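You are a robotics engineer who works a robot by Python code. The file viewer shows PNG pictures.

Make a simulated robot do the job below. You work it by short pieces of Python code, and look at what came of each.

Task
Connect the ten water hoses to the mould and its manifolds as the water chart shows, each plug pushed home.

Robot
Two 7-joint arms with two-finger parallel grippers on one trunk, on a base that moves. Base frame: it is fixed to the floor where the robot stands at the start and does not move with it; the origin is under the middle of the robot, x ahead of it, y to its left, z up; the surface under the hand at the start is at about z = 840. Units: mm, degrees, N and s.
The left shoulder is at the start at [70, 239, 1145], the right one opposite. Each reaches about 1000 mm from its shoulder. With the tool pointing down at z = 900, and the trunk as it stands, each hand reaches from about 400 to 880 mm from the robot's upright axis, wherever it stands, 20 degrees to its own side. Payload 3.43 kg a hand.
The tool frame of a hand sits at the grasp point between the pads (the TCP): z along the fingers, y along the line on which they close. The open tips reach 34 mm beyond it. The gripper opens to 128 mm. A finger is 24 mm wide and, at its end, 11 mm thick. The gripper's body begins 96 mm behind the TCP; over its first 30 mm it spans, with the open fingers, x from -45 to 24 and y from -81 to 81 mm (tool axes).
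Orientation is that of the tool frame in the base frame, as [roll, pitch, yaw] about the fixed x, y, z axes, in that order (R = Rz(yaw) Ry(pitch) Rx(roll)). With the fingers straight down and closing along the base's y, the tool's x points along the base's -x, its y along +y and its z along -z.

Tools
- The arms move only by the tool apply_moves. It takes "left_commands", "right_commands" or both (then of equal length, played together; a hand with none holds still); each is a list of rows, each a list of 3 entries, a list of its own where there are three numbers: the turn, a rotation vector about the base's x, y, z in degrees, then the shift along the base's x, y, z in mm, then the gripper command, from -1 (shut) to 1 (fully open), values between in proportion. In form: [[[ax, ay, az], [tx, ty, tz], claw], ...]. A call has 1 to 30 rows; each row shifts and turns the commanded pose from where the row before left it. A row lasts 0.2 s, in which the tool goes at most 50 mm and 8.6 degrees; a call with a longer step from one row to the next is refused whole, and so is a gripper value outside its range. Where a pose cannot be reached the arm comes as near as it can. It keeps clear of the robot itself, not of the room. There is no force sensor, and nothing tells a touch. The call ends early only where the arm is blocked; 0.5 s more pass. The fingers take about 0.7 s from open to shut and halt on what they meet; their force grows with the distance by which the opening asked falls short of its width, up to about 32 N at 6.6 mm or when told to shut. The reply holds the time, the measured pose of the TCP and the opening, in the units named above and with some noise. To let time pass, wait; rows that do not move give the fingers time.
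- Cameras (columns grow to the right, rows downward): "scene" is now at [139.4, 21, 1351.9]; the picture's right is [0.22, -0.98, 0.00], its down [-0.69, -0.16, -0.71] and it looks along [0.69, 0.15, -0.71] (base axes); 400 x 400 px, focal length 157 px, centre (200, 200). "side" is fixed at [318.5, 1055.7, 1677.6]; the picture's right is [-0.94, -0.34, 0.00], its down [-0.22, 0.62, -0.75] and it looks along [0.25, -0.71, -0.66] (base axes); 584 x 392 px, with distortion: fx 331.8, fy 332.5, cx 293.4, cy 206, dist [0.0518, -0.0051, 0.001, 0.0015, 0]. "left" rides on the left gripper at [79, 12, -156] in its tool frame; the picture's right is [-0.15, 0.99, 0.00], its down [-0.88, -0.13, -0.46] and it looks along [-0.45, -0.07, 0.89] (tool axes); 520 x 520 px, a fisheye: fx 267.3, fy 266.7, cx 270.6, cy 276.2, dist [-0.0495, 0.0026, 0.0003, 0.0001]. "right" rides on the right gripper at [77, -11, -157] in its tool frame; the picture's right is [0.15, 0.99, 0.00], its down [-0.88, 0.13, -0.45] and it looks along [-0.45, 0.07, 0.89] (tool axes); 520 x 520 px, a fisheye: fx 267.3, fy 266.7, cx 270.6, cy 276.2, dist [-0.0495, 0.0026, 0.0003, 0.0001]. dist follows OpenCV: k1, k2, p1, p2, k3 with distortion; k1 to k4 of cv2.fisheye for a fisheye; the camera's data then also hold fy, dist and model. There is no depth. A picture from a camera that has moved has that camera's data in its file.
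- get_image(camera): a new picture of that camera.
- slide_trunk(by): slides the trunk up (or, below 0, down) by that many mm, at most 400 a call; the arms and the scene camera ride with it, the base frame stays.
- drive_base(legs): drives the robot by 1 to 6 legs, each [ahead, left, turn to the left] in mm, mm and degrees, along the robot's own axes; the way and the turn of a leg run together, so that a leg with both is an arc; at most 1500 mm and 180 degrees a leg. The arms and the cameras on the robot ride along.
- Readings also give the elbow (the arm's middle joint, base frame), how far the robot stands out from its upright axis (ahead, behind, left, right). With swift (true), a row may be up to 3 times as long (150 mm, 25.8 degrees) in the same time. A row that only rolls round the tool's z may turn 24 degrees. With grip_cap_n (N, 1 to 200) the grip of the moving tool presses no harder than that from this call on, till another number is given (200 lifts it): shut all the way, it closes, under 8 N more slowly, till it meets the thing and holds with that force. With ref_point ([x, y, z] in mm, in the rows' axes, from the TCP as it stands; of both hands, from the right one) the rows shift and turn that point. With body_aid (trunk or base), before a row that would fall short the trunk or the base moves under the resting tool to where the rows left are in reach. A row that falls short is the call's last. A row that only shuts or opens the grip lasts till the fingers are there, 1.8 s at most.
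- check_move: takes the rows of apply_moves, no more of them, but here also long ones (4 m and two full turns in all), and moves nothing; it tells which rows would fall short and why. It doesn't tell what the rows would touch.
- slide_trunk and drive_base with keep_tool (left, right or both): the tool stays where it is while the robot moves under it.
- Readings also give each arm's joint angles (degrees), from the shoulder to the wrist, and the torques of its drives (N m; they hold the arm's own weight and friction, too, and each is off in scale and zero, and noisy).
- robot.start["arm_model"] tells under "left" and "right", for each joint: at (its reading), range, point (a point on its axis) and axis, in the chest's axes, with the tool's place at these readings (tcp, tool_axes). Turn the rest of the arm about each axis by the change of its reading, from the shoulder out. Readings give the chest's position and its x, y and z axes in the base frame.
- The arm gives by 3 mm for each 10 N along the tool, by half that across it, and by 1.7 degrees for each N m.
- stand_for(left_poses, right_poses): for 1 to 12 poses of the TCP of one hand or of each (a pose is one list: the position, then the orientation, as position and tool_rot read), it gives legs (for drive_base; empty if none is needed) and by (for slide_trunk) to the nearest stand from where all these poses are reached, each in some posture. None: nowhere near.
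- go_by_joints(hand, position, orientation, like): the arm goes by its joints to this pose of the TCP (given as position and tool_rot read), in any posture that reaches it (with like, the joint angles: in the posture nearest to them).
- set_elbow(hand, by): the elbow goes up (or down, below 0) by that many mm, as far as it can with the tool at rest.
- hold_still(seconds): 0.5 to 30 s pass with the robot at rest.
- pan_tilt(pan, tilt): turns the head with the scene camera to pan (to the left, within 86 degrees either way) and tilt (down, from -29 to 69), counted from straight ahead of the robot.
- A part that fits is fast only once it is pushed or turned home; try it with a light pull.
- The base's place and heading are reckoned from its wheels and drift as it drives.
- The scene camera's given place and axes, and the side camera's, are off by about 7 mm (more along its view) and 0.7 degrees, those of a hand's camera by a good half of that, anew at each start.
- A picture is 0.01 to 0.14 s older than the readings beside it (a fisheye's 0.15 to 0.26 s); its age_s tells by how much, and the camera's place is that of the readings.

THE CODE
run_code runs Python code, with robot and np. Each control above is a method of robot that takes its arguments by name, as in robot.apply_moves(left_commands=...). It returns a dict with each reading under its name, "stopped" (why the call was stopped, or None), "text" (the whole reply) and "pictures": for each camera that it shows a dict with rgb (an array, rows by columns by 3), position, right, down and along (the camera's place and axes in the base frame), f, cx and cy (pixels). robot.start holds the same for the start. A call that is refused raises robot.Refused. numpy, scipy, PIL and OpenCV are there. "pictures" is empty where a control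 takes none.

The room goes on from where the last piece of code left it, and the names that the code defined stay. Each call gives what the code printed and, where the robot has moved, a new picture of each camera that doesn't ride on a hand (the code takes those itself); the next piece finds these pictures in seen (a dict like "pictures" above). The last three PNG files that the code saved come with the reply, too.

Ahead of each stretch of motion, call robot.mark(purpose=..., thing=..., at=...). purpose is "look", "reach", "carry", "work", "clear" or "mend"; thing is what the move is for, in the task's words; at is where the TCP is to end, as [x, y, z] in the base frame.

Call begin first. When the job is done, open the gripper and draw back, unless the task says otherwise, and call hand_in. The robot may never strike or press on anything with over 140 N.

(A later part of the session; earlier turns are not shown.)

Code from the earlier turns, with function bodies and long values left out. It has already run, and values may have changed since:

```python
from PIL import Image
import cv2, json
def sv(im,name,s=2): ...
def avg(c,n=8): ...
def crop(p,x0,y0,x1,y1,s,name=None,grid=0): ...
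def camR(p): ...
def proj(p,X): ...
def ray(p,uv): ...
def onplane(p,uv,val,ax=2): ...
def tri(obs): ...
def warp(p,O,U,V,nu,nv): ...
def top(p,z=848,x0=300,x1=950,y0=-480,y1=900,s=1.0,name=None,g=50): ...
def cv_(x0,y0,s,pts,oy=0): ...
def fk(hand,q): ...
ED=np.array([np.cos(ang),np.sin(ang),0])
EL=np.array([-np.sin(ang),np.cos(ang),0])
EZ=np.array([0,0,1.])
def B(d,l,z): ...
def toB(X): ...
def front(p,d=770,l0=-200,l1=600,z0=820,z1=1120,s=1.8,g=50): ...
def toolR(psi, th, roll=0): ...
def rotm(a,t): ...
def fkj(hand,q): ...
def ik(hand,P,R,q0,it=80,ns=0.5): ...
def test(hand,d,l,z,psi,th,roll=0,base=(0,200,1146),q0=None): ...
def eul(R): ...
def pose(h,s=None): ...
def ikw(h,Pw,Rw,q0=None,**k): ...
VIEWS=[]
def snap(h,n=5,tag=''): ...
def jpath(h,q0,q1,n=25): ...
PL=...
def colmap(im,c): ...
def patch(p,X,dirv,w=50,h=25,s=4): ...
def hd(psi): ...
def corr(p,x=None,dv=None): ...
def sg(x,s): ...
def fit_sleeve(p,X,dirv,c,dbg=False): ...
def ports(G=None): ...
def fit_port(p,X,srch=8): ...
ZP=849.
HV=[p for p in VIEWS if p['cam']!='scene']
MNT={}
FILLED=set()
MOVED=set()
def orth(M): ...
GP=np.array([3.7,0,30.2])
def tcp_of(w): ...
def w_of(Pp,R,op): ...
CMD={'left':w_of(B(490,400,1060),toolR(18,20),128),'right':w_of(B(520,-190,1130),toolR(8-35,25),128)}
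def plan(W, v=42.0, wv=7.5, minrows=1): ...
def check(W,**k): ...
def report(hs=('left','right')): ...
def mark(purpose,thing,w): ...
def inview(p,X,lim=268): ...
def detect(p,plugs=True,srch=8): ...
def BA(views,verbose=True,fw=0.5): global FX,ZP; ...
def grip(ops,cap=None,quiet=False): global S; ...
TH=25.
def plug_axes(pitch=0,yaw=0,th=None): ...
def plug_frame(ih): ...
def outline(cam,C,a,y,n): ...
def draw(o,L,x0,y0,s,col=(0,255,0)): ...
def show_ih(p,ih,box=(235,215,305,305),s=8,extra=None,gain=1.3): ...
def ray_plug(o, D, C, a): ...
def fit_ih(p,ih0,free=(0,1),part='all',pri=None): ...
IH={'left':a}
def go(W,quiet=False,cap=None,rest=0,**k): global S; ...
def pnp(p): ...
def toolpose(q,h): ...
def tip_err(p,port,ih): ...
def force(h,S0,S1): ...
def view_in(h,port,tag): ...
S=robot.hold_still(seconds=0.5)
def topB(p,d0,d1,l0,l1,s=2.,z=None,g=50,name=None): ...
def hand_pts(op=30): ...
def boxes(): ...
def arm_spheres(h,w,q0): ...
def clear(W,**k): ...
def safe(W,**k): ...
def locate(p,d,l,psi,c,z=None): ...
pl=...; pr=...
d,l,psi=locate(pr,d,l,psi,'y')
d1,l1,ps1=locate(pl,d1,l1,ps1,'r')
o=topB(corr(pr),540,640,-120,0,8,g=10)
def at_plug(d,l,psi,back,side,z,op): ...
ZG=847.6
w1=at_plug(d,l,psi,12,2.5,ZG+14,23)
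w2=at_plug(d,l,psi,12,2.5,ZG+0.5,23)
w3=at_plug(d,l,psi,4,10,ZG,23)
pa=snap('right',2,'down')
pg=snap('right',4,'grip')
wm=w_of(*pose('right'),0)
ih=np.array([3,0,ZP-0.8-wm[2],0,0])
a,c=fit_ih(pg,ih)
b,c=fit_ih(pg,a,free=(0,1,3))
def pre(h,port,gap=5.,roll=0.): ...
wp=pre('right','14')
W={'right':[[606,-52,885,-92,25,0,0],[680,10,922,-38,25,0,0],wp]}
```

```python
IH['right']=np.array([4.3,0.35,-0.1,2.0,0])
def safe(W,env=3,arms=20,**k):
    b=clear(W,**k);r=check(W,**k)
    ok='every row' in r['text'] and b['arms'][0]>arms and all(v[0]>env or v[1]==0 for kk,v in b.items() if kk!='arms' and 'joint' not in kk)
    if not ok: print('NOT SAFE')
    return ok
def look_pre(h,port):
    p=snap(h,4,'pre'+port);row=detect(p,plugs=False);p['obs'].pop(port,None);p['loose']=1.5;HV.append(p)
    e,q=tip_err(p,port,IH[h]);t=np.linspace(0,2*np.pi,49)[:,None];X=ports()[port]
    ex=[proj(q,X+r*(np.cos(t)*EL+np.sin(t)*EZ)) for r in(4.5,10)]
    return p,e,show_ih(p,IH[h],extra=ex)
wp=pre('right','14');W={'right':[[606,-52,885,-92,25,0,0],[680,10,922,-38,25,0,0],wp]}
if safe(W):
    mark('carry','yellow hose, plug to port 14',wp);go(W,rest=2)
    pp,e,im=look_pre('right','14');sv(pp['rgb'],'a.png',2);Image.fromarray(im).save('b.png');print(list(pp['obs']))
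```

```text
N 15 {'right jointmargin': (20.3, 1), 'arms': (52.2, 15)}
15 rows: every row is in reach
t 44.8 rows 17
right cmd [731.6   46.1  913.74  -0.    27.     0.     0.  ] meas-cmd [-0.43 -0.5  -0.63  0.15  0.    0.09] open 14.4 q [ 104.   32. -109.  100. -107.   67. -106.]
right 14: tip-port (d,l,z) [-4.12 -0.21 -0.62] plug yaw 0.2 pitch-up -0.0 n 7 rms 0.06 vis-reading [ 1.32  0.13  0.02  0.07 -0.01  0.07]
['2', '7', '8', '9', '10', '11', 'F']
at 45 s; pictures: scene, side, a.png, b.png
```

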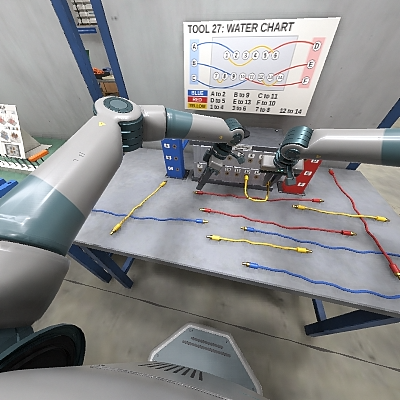

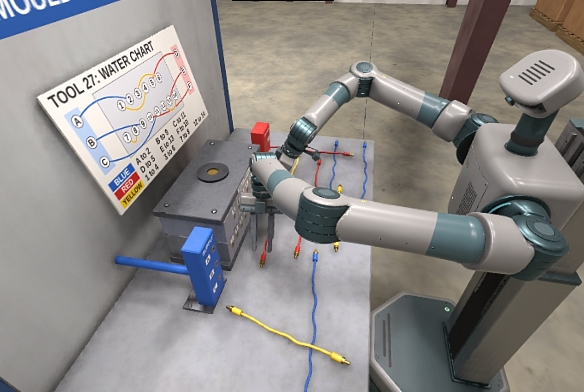

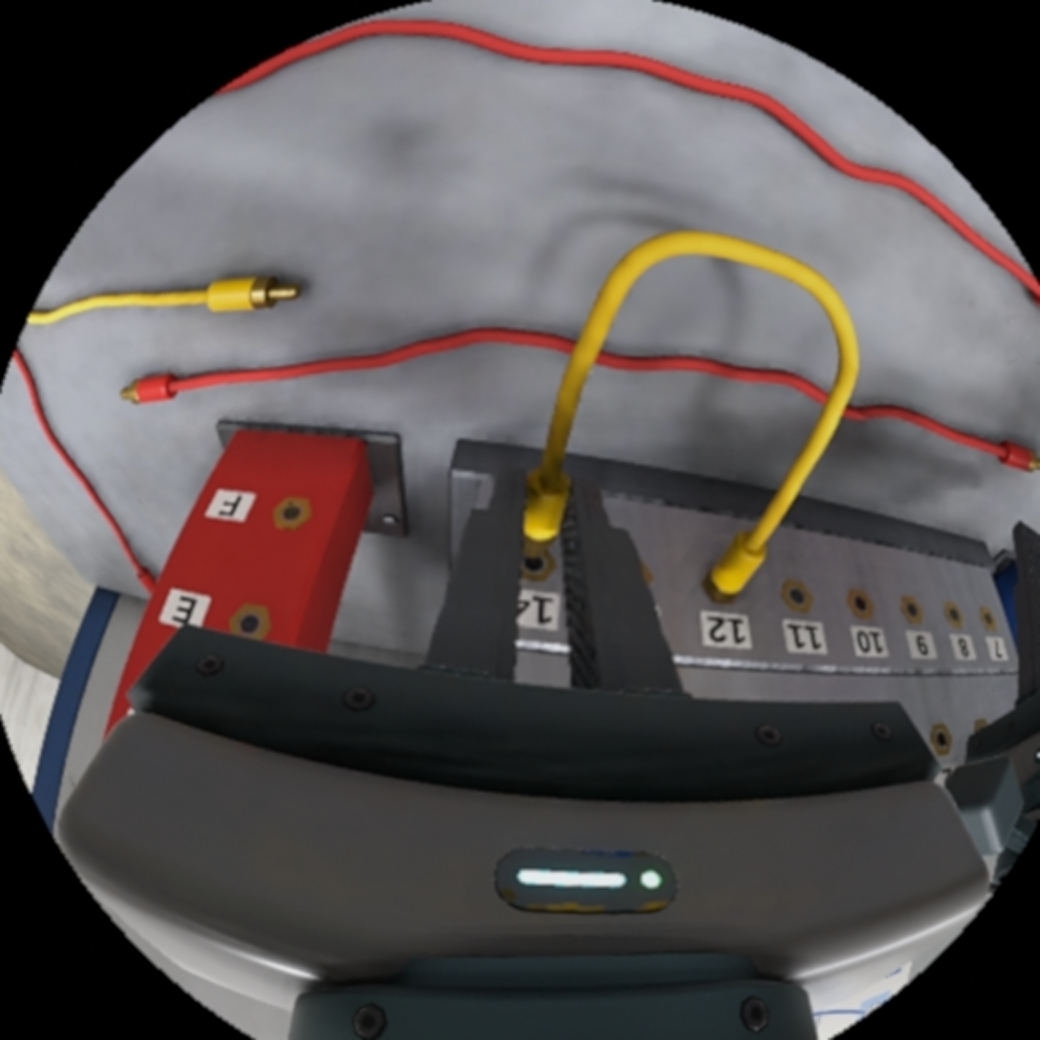

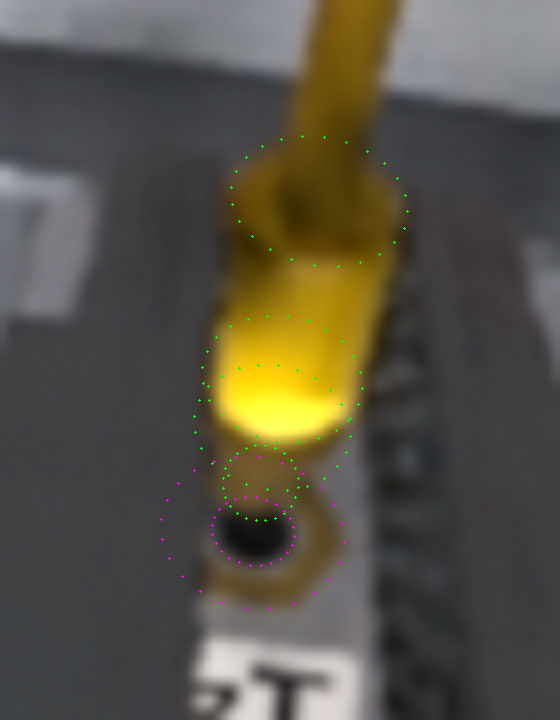

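```python
def insert(h,port,e,thing,over=7.,pull=2.5):
    S0=S;w0=CMD[h].copy();w0[1]-=e[1];w0[2]-=e[2];face=w0[0]-e[0]
    def at(x): w=w0.copy();w[0]=face+x;return w
    mark('work',f'{thing}, plug into port {port}',at(14))
    b0=w_of(*pose(h),0)[0]-CMD[h][0]
    go({h:[at(min(-1.,e[0]+2)),at(10)]},v=6,quiet=True)
    lag=w_of(*pose(h),0)[0]-CMD[h][0]-b0
    print('feed lag %.1f'%lag,'F',force(h,S0,S)[0])
    if lag<-4.5:
        print('BLOCKED');return None
    go({h:[at(14+over)]},v=5,quiet=True,rest=1)
    w1=w_of(*pose(h),0);print('press: reading depth %.1f'%(w1[0]-b0-face),'F',force(h,S0,S)[0])
    p1,e1=view_in(h,port,'press')
    go({h:[at(e1[0]-pull)]},v=7,quiet=True,rest=2)
    w2=w_of(*pose(h),0);print('pull: reading depth %.1f'%(w2[0]-b0-face),'F',force(h,S0,S)[0],'open',S[h+'_opening'],'t',S['time'])
    p2,e2=view_in(h,port,'pull')
    ok=e2[0]>12.3 and e2[0]>e1[0]-0.5
    print('HOME' if ok else 'CHECK')
    if ok: FILLED.add(port)
    return ok,np.hstack([show_ih(p1,IH[h]),show_ih(p2,IH[h])])
r=insert('right','14',e,'yellow hose')
if r: Image.fromarray(r[1]).save('a.png')
```

```text
feed lag -1.4 F [ 5.44 -0.65 -0.05]
press: reading depth 17.1 F [13.16  0.01 -0.87]
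right 14: tip-port (d,l,z) [13.57  0.62  0.22] plug yaw 0.4 pitch-up -0.6 n 8 rms 0.10 vis-reading [-2.25  0.38  0.14  0.21 -0.22 -0.04]
pull: reading depth 16.4 F [-12.55  -1.42   1.62] open 14.4 t 48.3
right 14: tip-port (d,l,z) [15.9   0.62  0.36] plug yaw 0.3 pitch-up 0.8 n 8 rms 0.08 vis-reading [ 0.81  0.53 -0.78  0.15 -0.05 -0.08]
HOME
at 48 s; pictures: scene, side, a.png
```

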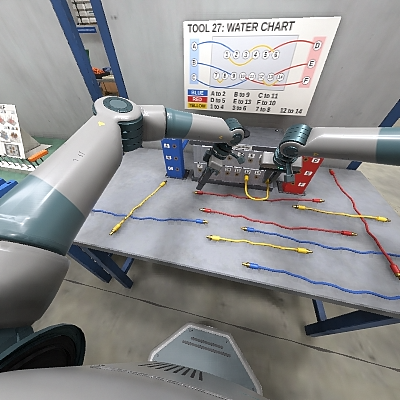

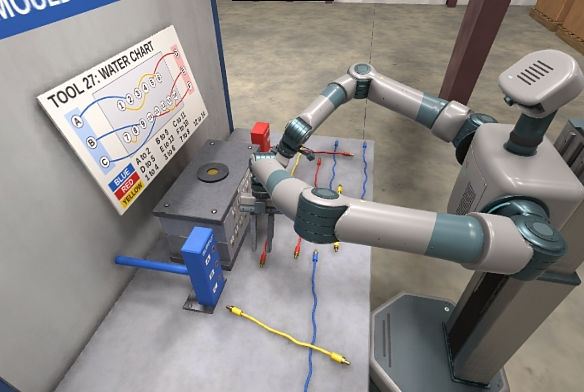

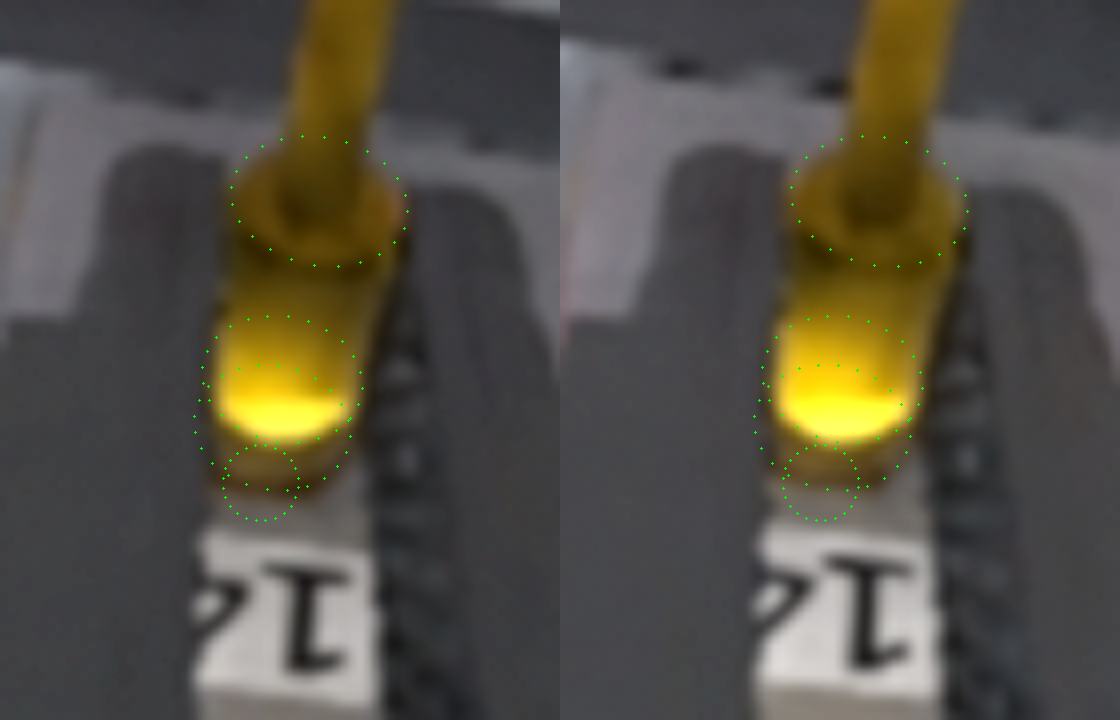

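```python
def envclear(h,w):
    X,r,q,e,m=arm_spheres(h,np.array(w,float),S[h+'_joint angles'])
    return min((np.linalg.norm(np.maximum(np.maximum(np.array(lo)-X,X-np.array(hi)),0),axis=1)-r).min() for lo,hi in boxes().values())
print(PL['R1r'],PL['Y3l'])
for d_,l_ in((748,-183),(730,-183),(715,-180)):
  for th in(25,35,45):
    print(d_,th,[(ps,round(envclear('right',[d_,l_,848,ps,th,0,30]))) for ps in(-40,-50,-55,-60,-65,-70,-80,-86)])
pS=snap('scene',4);topB(corr(pS),350,850,-480,900,1.0,name='a.png')
im=warp(corr(VIEWS[-2]),B(800,160,914),-EL/6,-ED/6,900,480);Image.fromarray(im).save('b.png');print(VIEWS[-2]['tag'])
```

```text
('r', 746.9020861356795, -184.3275966492374, -83) ('y', 687.9877151925568, -108.84925213378942, 90)
748 25 [(-40, 15), (-50, 3), (-55, -3), (-60, -9), (-65, -13), (-70, -13), (-80, -13), (-86, -15)]
748 35 [(-40, 24), (-50, 17), (-55, 10), (-60, 2), (-65, -5), (-70, -12), (-80, -13), (-86, -13)]
748 45 [(-40, 25), (-50, 22), (-55, 20), (-60, 12), (-65, 4), (-70, -5), (-80, -13), (-86, -19)]
730 25 [(-40, 33), (-50, 21), (-55, 15), (-60, 9), (-65, 4), (-70, -2), (-80, -11), (-86, -13)]
730 35 [(-40, 36), (-50, 35), (-55, 28), (-60, 20), (-65, 13), (-70, 6), (-80, -8), (-86, -13)]
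730 45 [(-40, 36), (-50, 36), (-55, 35), (-60, 30), (-65, 22), (-70, 13), (-80, -4), (-86, -13)]
715 25 [(-40, 45), (-50, 36), (-55, 30), (-60, 24), (-65, 19), (-70, 13), (-80, 4), (-86, -2)]
715 35 [(-40, 45), (-50, 45), (-55, 43), (-60, 35), (-65, 28), (-70, 21), (-80, 7), (-86, 0)]
715 45 [(-40, 45), (-50, 45), (-55, 45), (-60, 45), (-65, 37), (-70, 28), (-80, 11), (-86, 1)]
pull
at 48 s; pictures: a.png, b.png
```

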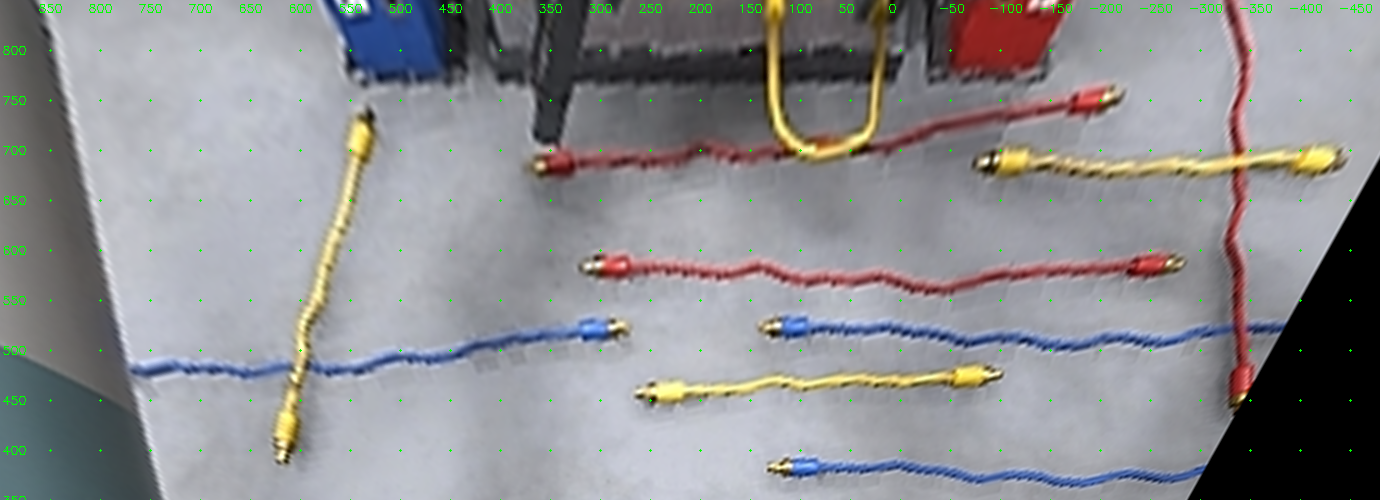

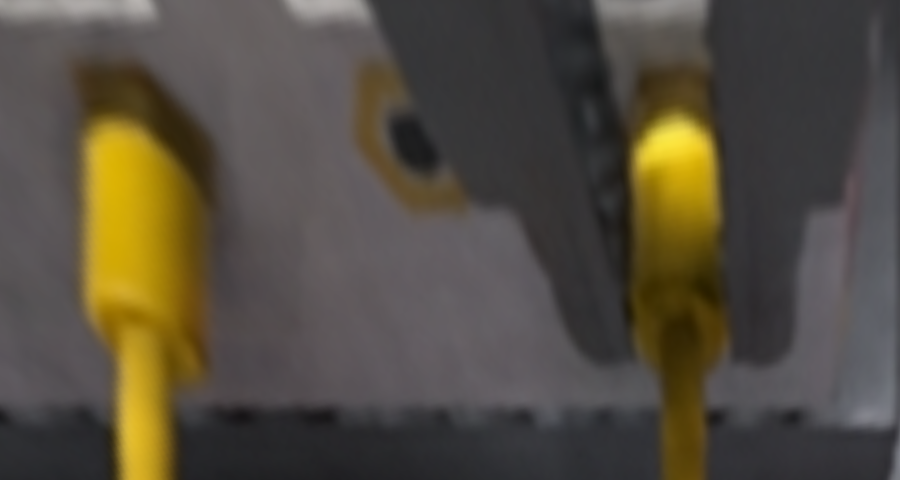

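```python
CMD['right'][6]=28
wl=at_plug(d1,l1,ps1,3,0,ZG,34);wl[3]=94
wl0=CMD['left'].copy()
W={'right':[[712,44,975,-2,25,0,28],[712,-110,965,-30,25,0,40],[746,-184,ZP+40,-46,25,0,46]],
   'left':[wl0*.8+np.array(wl)*.2,wl0*.3+np.array(wl)*.7,wl]}
if safe(W):
    mark('clear','yellow hose, plug in port 14',CMD['right']);grip({'right':28},quiet=True)
    mark('reach','red hose, both plugs',W['right'][-1]);go(W,rest=2)
    pr=snap('right',4,'hovR1r');detect(pr);print(list(pr['obs']));sv(pr['rgb'],'a.png',2)
    d,l,psi=locate(pr,747,-184,-86,'r')
    print(envclear('right',[d-1,l+1,ZG,-47,25,0,46]))
```

```text
N 10 {'left jointmargin': (17.9, 0), 'left mould': (12.9, 0), 'left top': (4.9, 0), 'right jointmargin': (31.2, 7), 'right mould': (15.8, 0), 'arms': (49.6, 0), 'right ret': (9.6, 10)}
10 rows: every row is in reach
t 52.0 rows 12
right cmd [ 746.   -184.    887.57  -46.     25.      0.     46.  ] meas-cmd [-1.17  0.29 -0.95  0.12 -0.3  -0.18] open 44.6 q [ 103.   42. -113.   88. -105.   77.  -85.]
left cmd [689.57 332.02 847.6   94.    25.     0.    34.  ] meas-cmd [-0.96 -0.08  0.88 -0.16  0.1   0.09] open 33.7 q [  97.   11. -111.   73.  -88.   96.  -26.]
['F', 'E', 'R1r', 'R2r', 'Y3l']
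plug at 747.2 -184.3 psi -83.6 rms 0.09
8.217345249657342
at 52 s; pictures: scene, side, a.png
```

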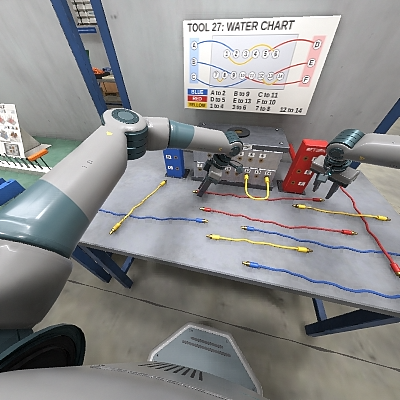

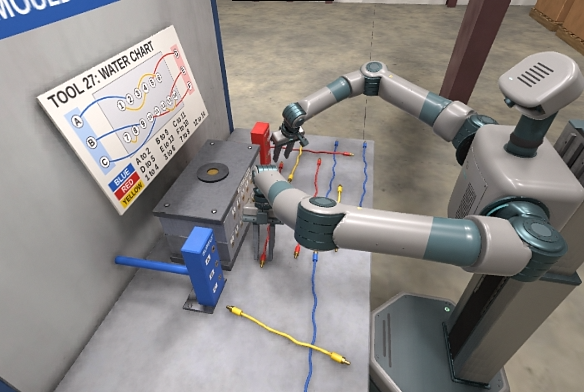

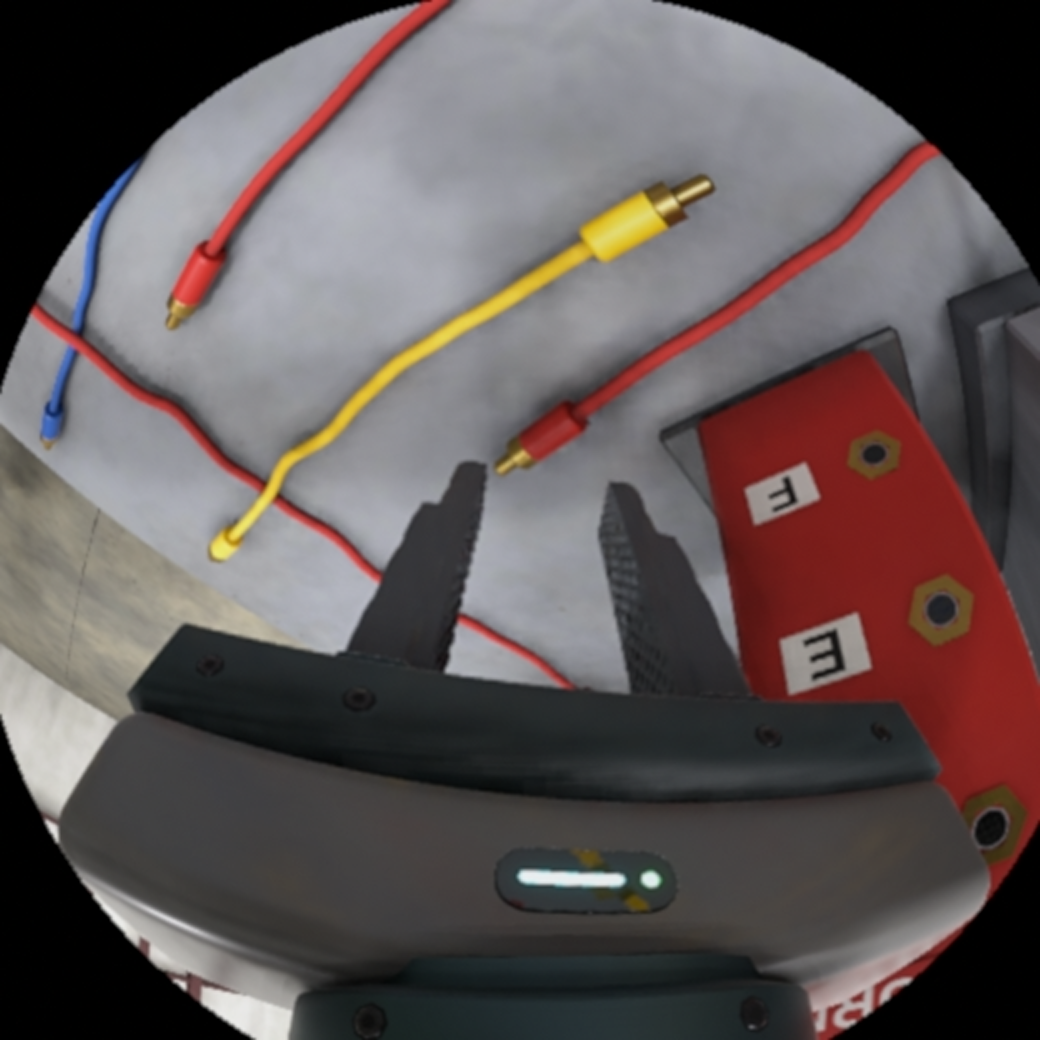

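```python
prR=pr
W={'right':[[d-1,l+1,ZG+0.8,-47,25,0,46],[d-16,l+2,ZG+0.5,-57,25,0,27]]}
print(clear(W,v=20))
mark('reach','red hose, both plugs',W['right'][-1])
go({'right':[W['right'][0]]},v=22,quiet=True);go({'right':[W['right'][1]]},v=10,wv=4,quiet=True)
grip({'left':0,'right':0});MOVED.add('R1')
pgl=snap('left',4,'grip');pgr=snap('right',4,'grip')
def seat(h,p,s0=3):
    wm=w_of(*pose(h),0);ih=np.array([s0,0,ZP-0.8-wm[2],0,0]);a,c=fit_ih(p,ih);IH[h]=a;print(h,'seat',a,round(c,1));return show_ih(p,a,gain=1.6)
Image.fromarray(np.hstack([seat('left',pgl),seat('right',pgr)])).save('a.png')
q=corr(prR);im,*_=patch(q,B(PL['Y3l'][1],PL['Y3l'][2],ZP),hd(90),45,20,12);Image.fromarray(im).save('b.png')
```

```text
N 6 {'right jointmargin': (31.0, 6), 'right ret': (8.7, 3), 'arms': (195.8, 6)}
{'right jointmargin': (31.0, 6), 'right ret': (8.7, 3), 'arms': (195.8, 6)}
t 56.3
left cmd [689.57 332.02 847.6   94.    25.     0.     0.  ] meas-cmd [-0.54 -0.35 -0.32 -0.12  0.1   0.18] open 15.1 q [  97.   10. -111.   73.  -88.   96.  -26.]
right cmd [ 731.2  -182.31  848.1   -57.     25.      0.      0.  ] meas-cmd [ 0.22 -0.6   1.25 -0.34 -0.1  -0.09] open 14.2 q [ 100.   40. -115.   88. -106.   79.  -72.]
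left seat [-1.33 -0.27 -0.52  0.    0.  ] 12.4
right seat [ 2.99  0.55 -2.58  0.    0.  ] 9.4
at 56 s; pictures: scene, side, a.png, b.png
```

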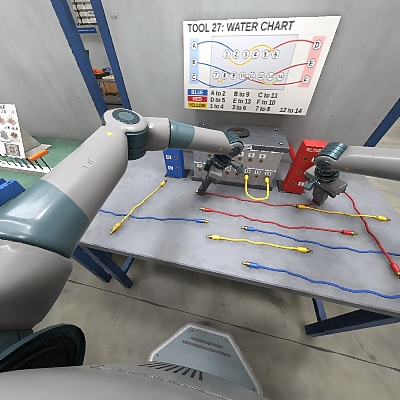

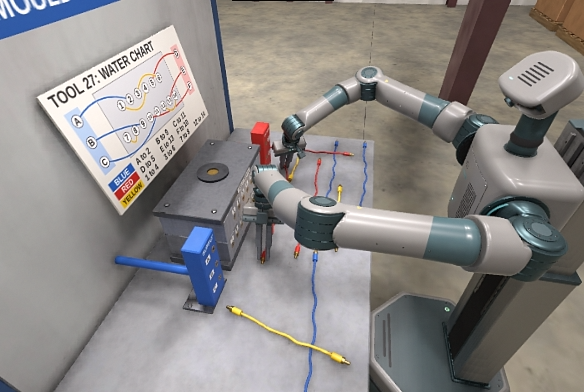

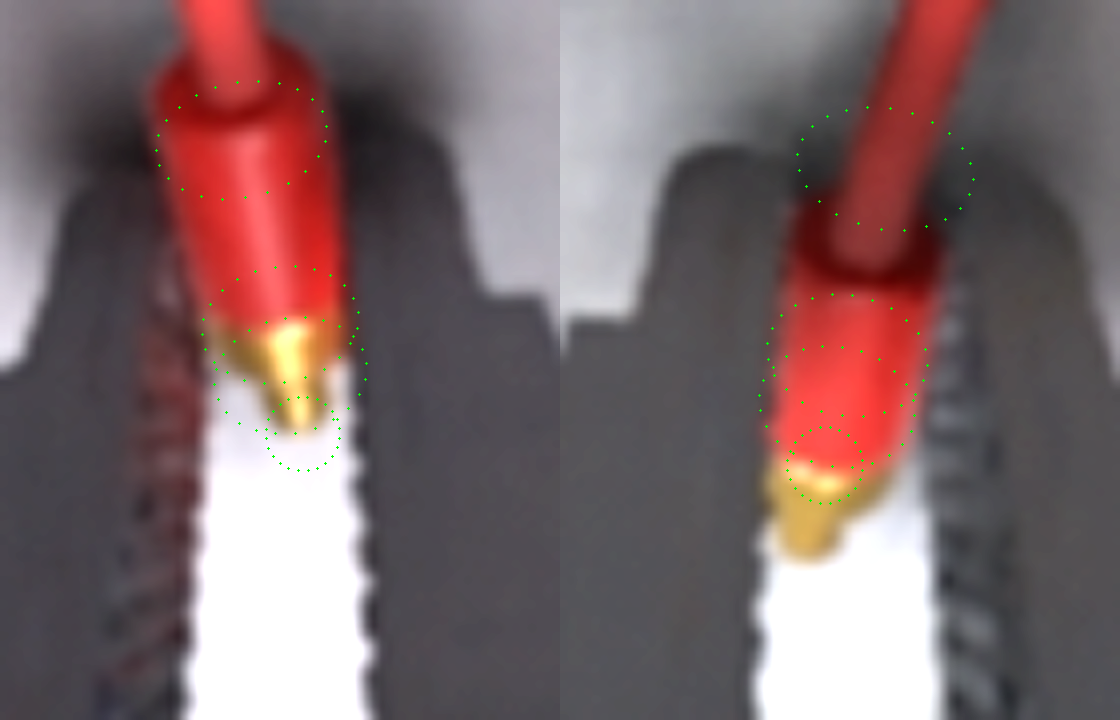

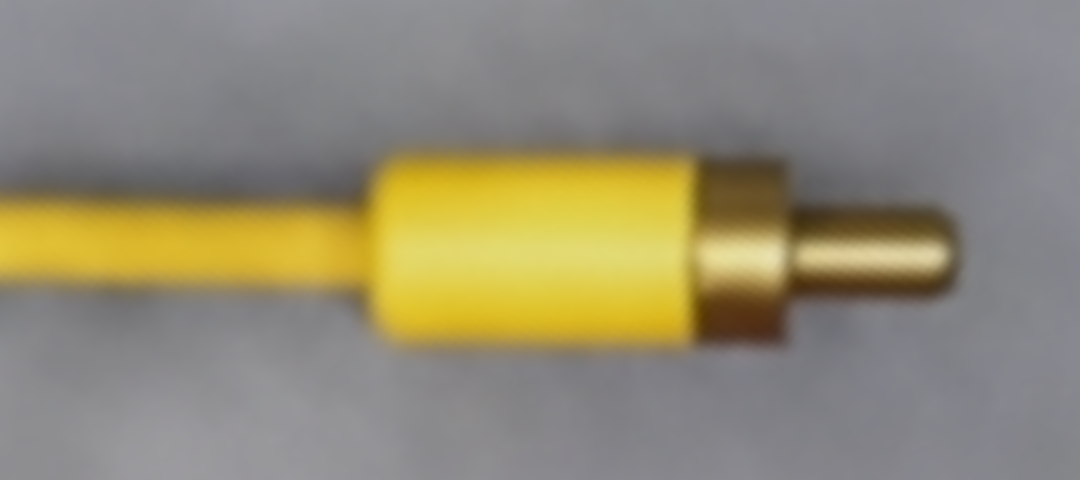

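```python
from scipy.ndimage import map_coordinates
def prof(p,pts):
    cam=corr(MNT[p['cam']]);uv=proj(cam,pts);f=p['rgb'].astype(float)
    return np.stack([map_coordinates(f[...,c],[uv[:,1],uv[:,0]],order=3) for c in range(3)],1)
def edges(p,h0,c,y0=0.):
    # positions along the plug direction (at axis height h0) of: tip outline, sleeve/collar line, rear top edge
    a,y,n=plug_axes();ss=np.arange(-30,70,.2)
    def line(yy): return prof(p,GP+h0*n+yy*y+ss[:,None]*a)
    v=np.mean([line(y0+k) for k in(-1.7,0,1.7)],0);sat=(v[:,0]-v[:,2])/(v.sum(1)+30)*3
    bg=np.median(sat[ss>62]);i=np.where(abs(sat-bg)>0.22)[0].max();ib=slice(max(i-25,0),i+25)
    g=np.gradient(cv2.GaussianBlur(v[:,2][:,None],(0,0),2)[:,0]);tip=ss[ib][g[ib].argmax()]
    m=(ss>tip-5.5)&(ss<tip-4)
    ys=np.arange(-7,7.01,.25);Lr=np.array([line(y0+k)[m].mean(0) for k in ys]);s2=np.clip((Lr[:,0]-Lr[:,2])/(Lr.sum(1)+30)*3-bg-0.15,0,None)
    yc=y0+(ys*s2).sum()/s2.sum()
    return tip,yc,ss,np.mean([line(yc+k) for k in(-4.5,4.5)],0)
def seat(h,p,c,dh=0.):
    wm=w_of(*pose(h,p['S']),0);h0=ZP-0.8-wm[2]+dh
    tip,yc,ss,v=edges(p,h0,c)
    cam=corr(MNT[h]);a,y,n=plug_axes();los=GP+a*tip-cam['position'];se=np.sqrt(1-(los@a/np.linalg.norm(los))**2)
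    s=tip-4/se-31.3
    IH[h]=np.array([s,yc,h0,0,0]);print(h,'seat',IH[h]);return show_ih(p,IH[h],gain=1.2)
old=[p for p in VIEWS if p['tag']=='grip']
ims=[seat('left',old[0],'y'),seat('right',old[1],'y'),seat('left',pgl,'r'),seat('right',pgr,'r')]
Image.fromarray(np.hstack([i[:,80:460] for i in ims])).save('a.png')
```

```text
left seat [ 0.82  0.42 -0.42  0.    0.  ]
right seat [31.18 -2.53 -0.7   0.    0.  ]
left seat [-8.38 -0.08 -0.52  0.    0.  ]
right seat [13.42  0.18 -2.58  0.    0.  ]
at 56 s; pictures: a.png
```

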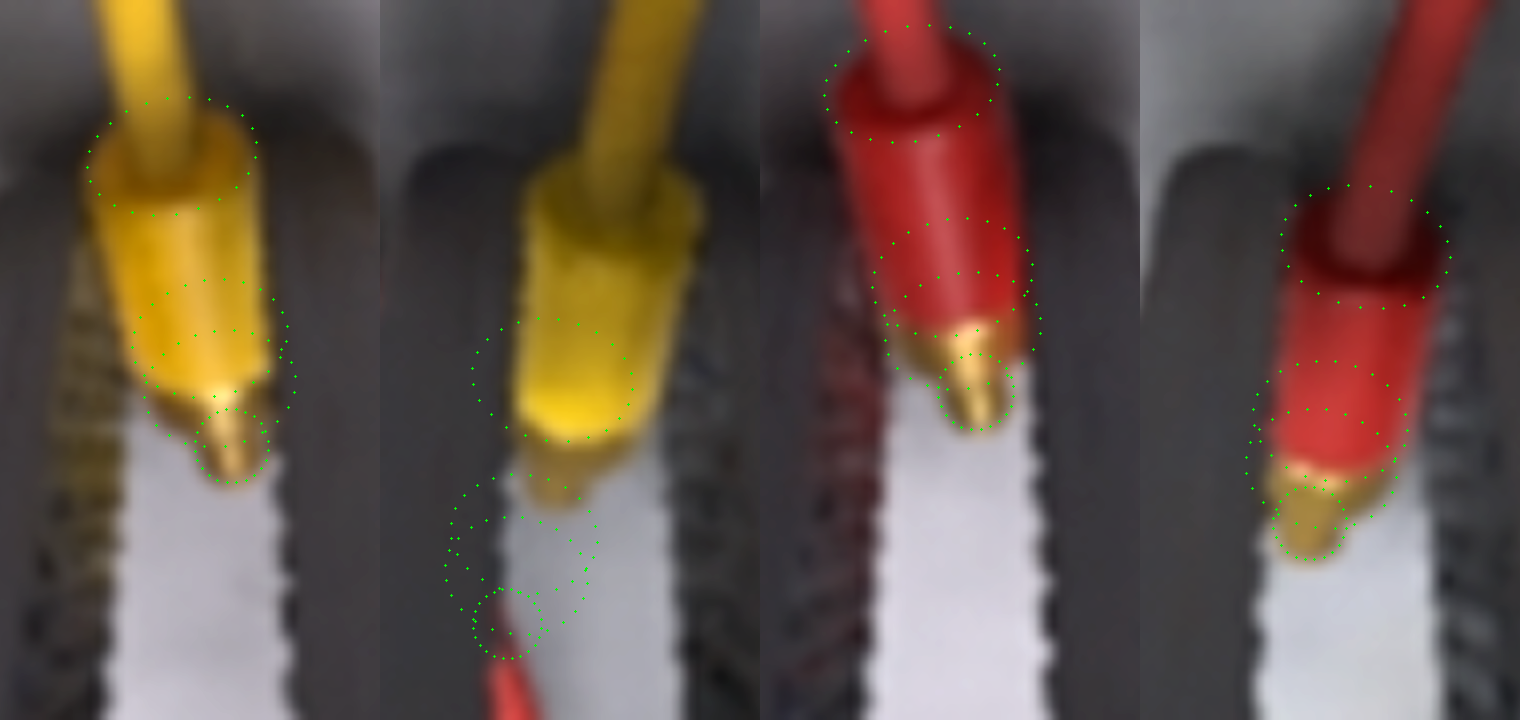

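```python
wl=at_plug(*CMD['left'][[0,1,3]],11.5,0,ZG,21);wr=at_plug(*CMD['right'][[0,1,3]],-9,0,ZG-0.3,20)
print(envclear('left',wl),envclear('right',wr))
mark('mend','red hose, grips on both sleeves',wr)
grip({'left':21,'right':20},quiet=True)
go({'left':[wl],'right':[wr]},v=8,quiet=True,rest=1)
grip({'left':0,'right':0})
pgl=snap('left',4,'grip');pgr=snap('right',4,'grip')
Image.fromarray(np.hstack([seat('left',pgl,'r'),seat('right',pgr,'r')])).save('a.png')
```

```text
14.207687440925497 6.559703006631253
t 59.6
left cmd [690.37 320.55 847.6   94.    25.     0.     0.  ] meas-cmd [-0.19 -0.31  0.8  -0.07  0.2   0.27] open 14.9 q [  97.    9. -111.   71.  -88.   96.  -26.]
right cmd [ 736.1  -189.85  847.3   -57.     25.      0.      0.  ] meas-cmd [ 0.98 -0.84  0.55  0.1  -0.1   0.  ] open 14.6 q [ 100.   40. -115.   86. -106.   78.  -73.]
left seat [-6.81 -0.12 -1.63  0.    0.  ]
right seat [12.64  0.46 -1.08  0.    0.  ]
at 60 s; pictures: scene, side, a.png
```

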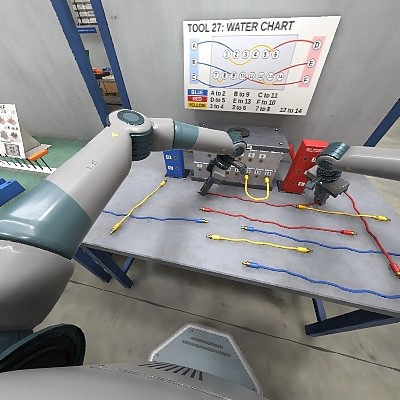

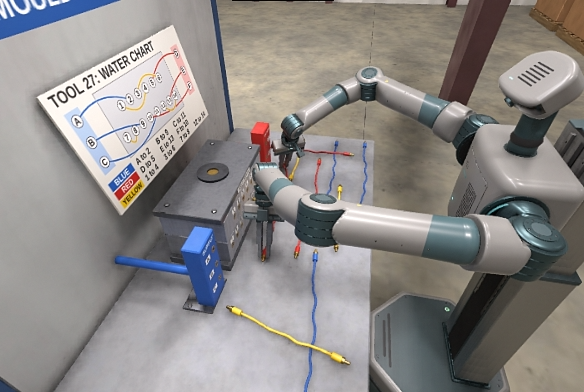

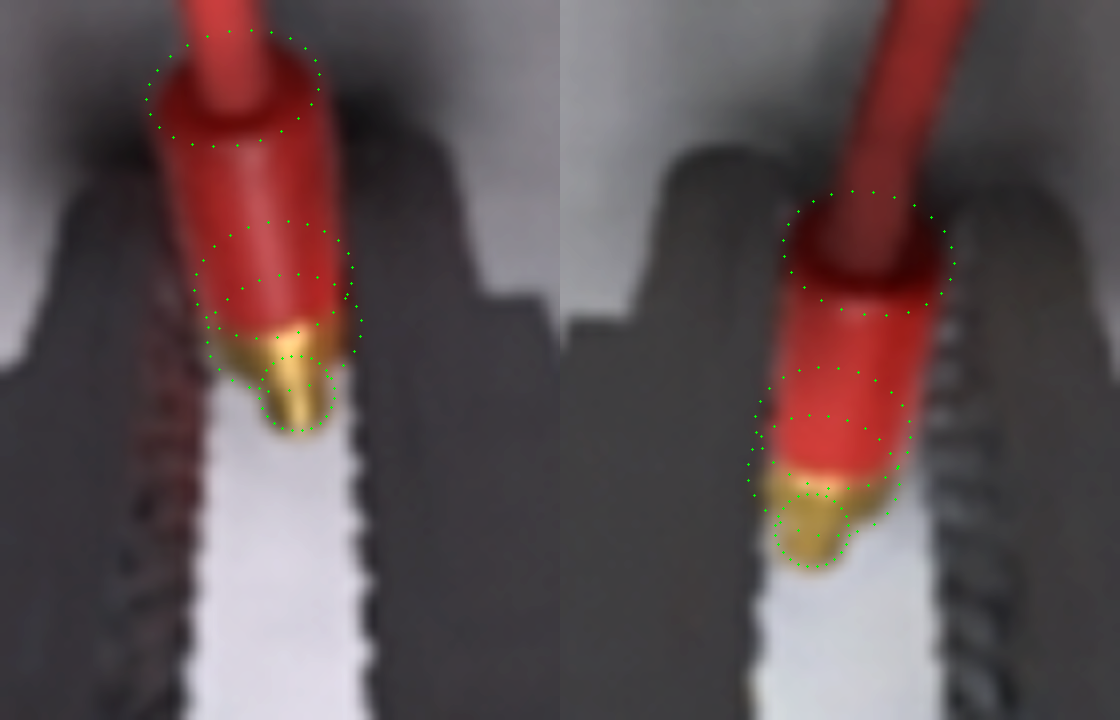

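```python
wl=at_plug(*CMD['left'][[0,1,3]],10.5,0,ZG,26)
mark('mend','red hose, left grip',wl)
grip({'left':26},quiet=True)
go({'left':[wl]},v=8,quiet=True,rest=1)
grip({'left':0})
pgl=snap('left',4,'grip');pgr=snap('right',4,'grip')
Image.fromarray(np.hstack([seat('left',pgl,'r'),seat('right',pgr,'r')])).save('a.png')
```

```text
t 61.7
left cmd [691.1  310.07 847.6   94.    25.     0.     0.  ] meas-cmd [-0.29 -0.56  0.87 -0.23  0.   -0.27] open 14.4 q [  97.    8. -111.   70.  -88.   96.  -26.]
left seat [ 4.54  0.   -1.7   0.    0.  ]
right seat [12.64  0.41 -1.08  0.    0.  ]
at 62 s; pictures: scene, side, a.png
```

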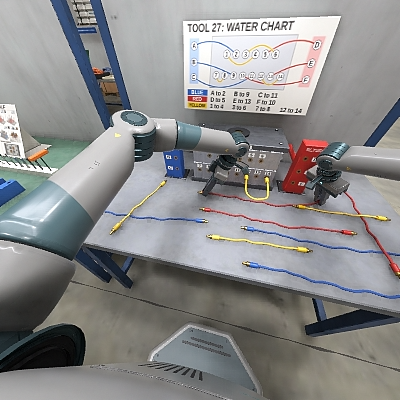

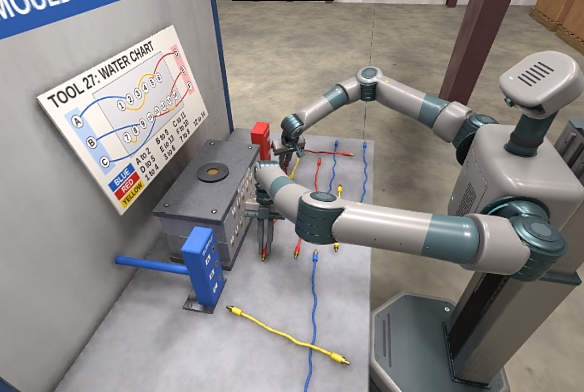

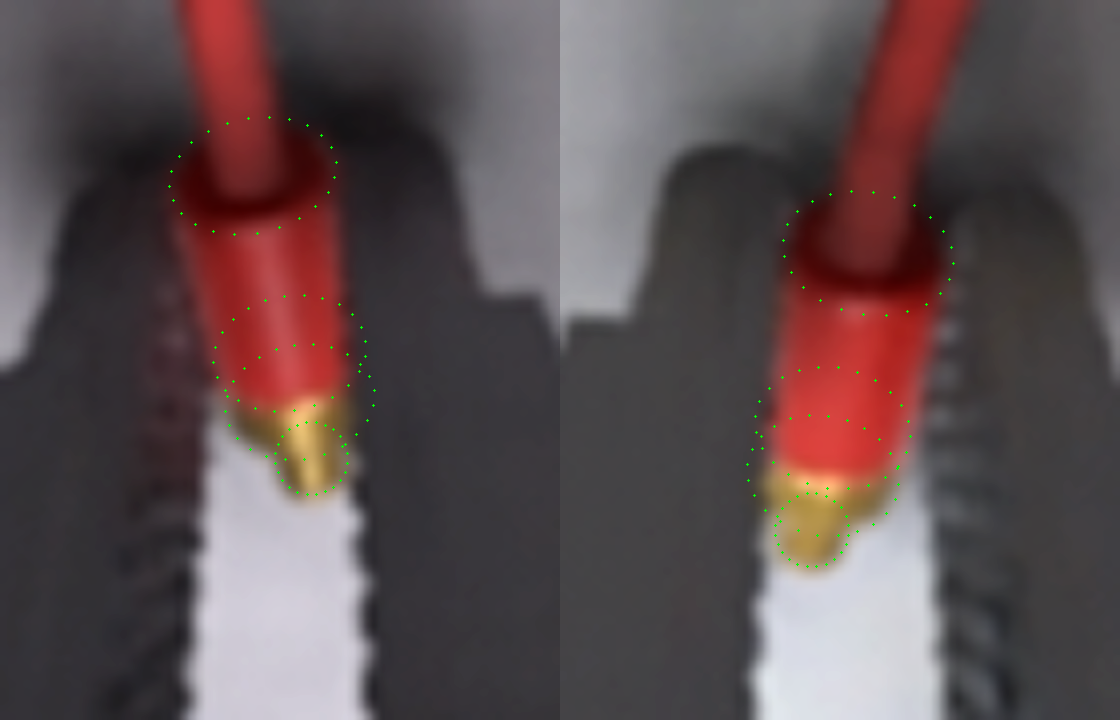

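```python
IH['left']=np.array([3.8,0.1,-0.7,-1.5,0]);IH['right']=np.array([11.5,0.4,-0.4,-3.0,0])
wl=pre('left','10',6);wr=pre('right','F',6)
W={'left':[[684,300,880,84,25,0,0],[695,250,918,35,25,0,0],wl],'right':[[722,-180,882,-50,25,0,0],[705,-110,910,-18,24,0,0],wr]}
if safe(W):
    mark('carry','red hose, plugs to ports 10 and F',wl);go(W,rest=2)
    ppl,el,iml=look_pre('left','10');ppr,er,imr=look_pre('right','F')
    sv(ppl['rgb'],'a.png',2);sv(ppr['rgb'],'b.png',2);Image.fromarray(np.hstack([iml,imr])).save('c.png');print(list(ppl['obs']),list(ppr['obs']))
```

```text
N 15 {'left jointmargin': (19.8, 0), 'left mould': (13.5, 0), 'left top': (18.7, 1), 'right jointmargin': (32.8, 2), 'right ret': (6.6, 0), 'arms': (159.0, 8)}
15 rows: every row is in reach
t 65.2 rows 17
left cmd [731.29 222.36 914.59  -0.    23.5    0.     0.  ] meas-cmd [-0.47  0.05  0.14  0.04  0.    0.09] open 14.3 q [ 102.   16. -106.   90. -102.   72. -102.]
right cmd [722.99 -69.86 904.96  -0.    22.     0.     0.  ] meas-cmd [ 0.3  -1.6  -0.11 -0.02  0.2   0.19] open 14.6 q [ 104.   43. -110.   99. -101.   66. -121.]
left 10: tip-port (d,l,z) [-7.72  0.47  0.05] plug yaw 0.2 pitch-up 0.0 n 9 rms 0.07 vis-reading [-1.24  0.25 -0.1   0.21  0.03 -0.12]
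right F: tip-port (d,l,z) [-5.44 -0.2  -1.05] plug yaw 0.0 pitch-up 0.2 n 6 rms 0.20 vis-reading [ 0.26  1.37 -1.11  0.05  0.01  0.04]
['7', '8', '9', '13', 'C', 'B', 'F', 'E', 'D'] ['3', '4', '9', '10', '11', '13']
at 65 s; pictures: scene, side, a.png, b.png, c.png
```

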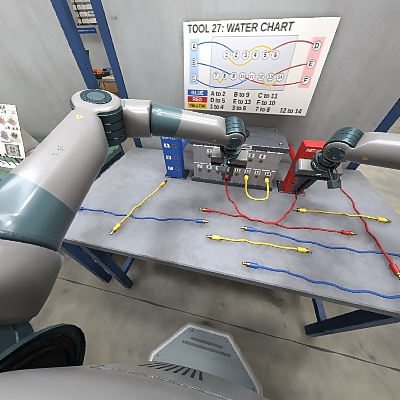

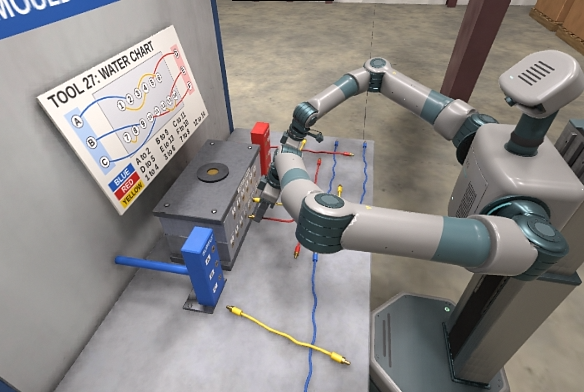

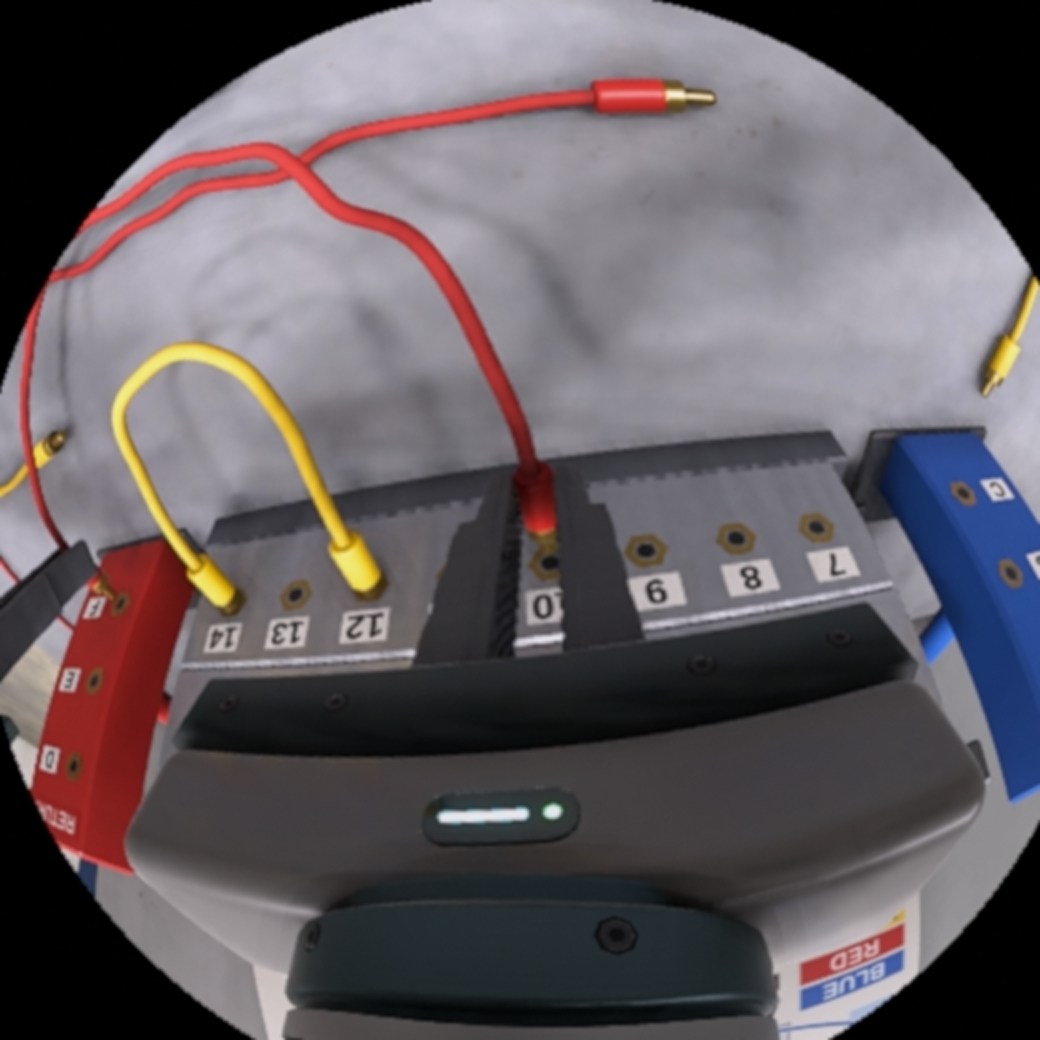

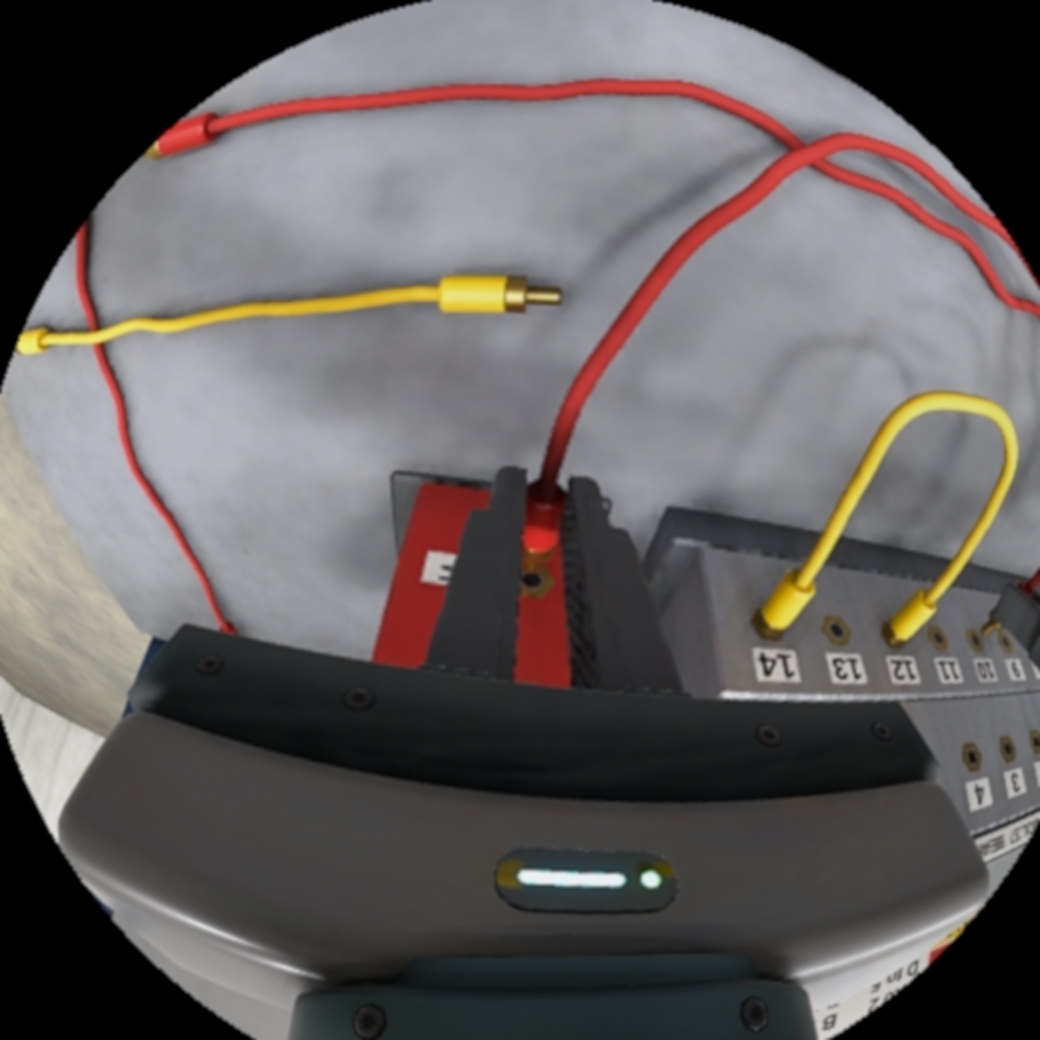

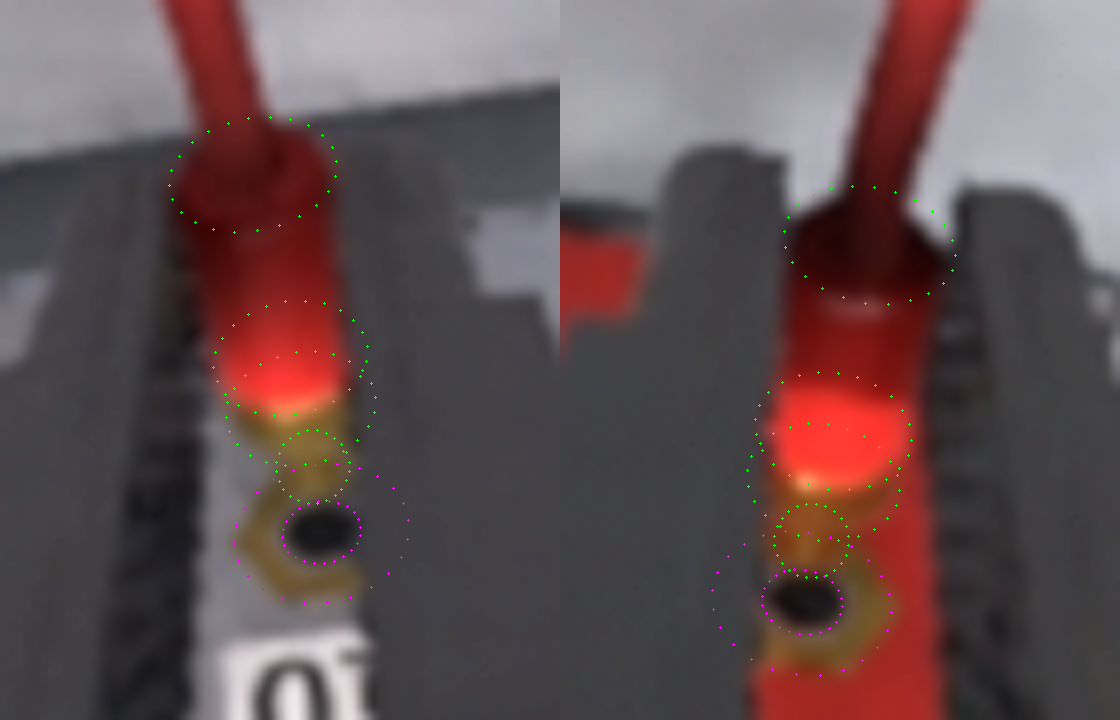

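```python
def cross(pv,po,port,s=16,hw=20):
    # plug of po's hand drawn in picture pv
    qv=pnp(pv)[0];h=po['cam'];Pp,R=toolpose(pnp(po)[0],h);C,a,y,n=plug_frame(IH[h]);C=Pp+R@C;a=R@a
    X=ports()[port];O=X-ED*50+EZ*25
    im=warp(qv,O,ED/10,-EZ/10,650,500);im=np.clip(im*1.5,0,255).astype(np.uint8)
    def px(Y): v=Y-O;return (int(v@ED*10),int(-v@EZ*10))
    cv2.line(im,px(X-ED*50),px(X+ED*10),(255,0,255),1)
    for s_ in(-13,13,21,25,31): cv2.circle(im,px(C+a*s_),2,(0,255,0),-1)
    cv2.circle(im,px(C+a*31),40,(0,255,0),1);return im
Image.fromarray(np.hstack([cross(ppr,ppl,'10'),cross(ppl,ppr,'F')])).save('a.png')
```

```text
at 65 s; pictures: a.png
```

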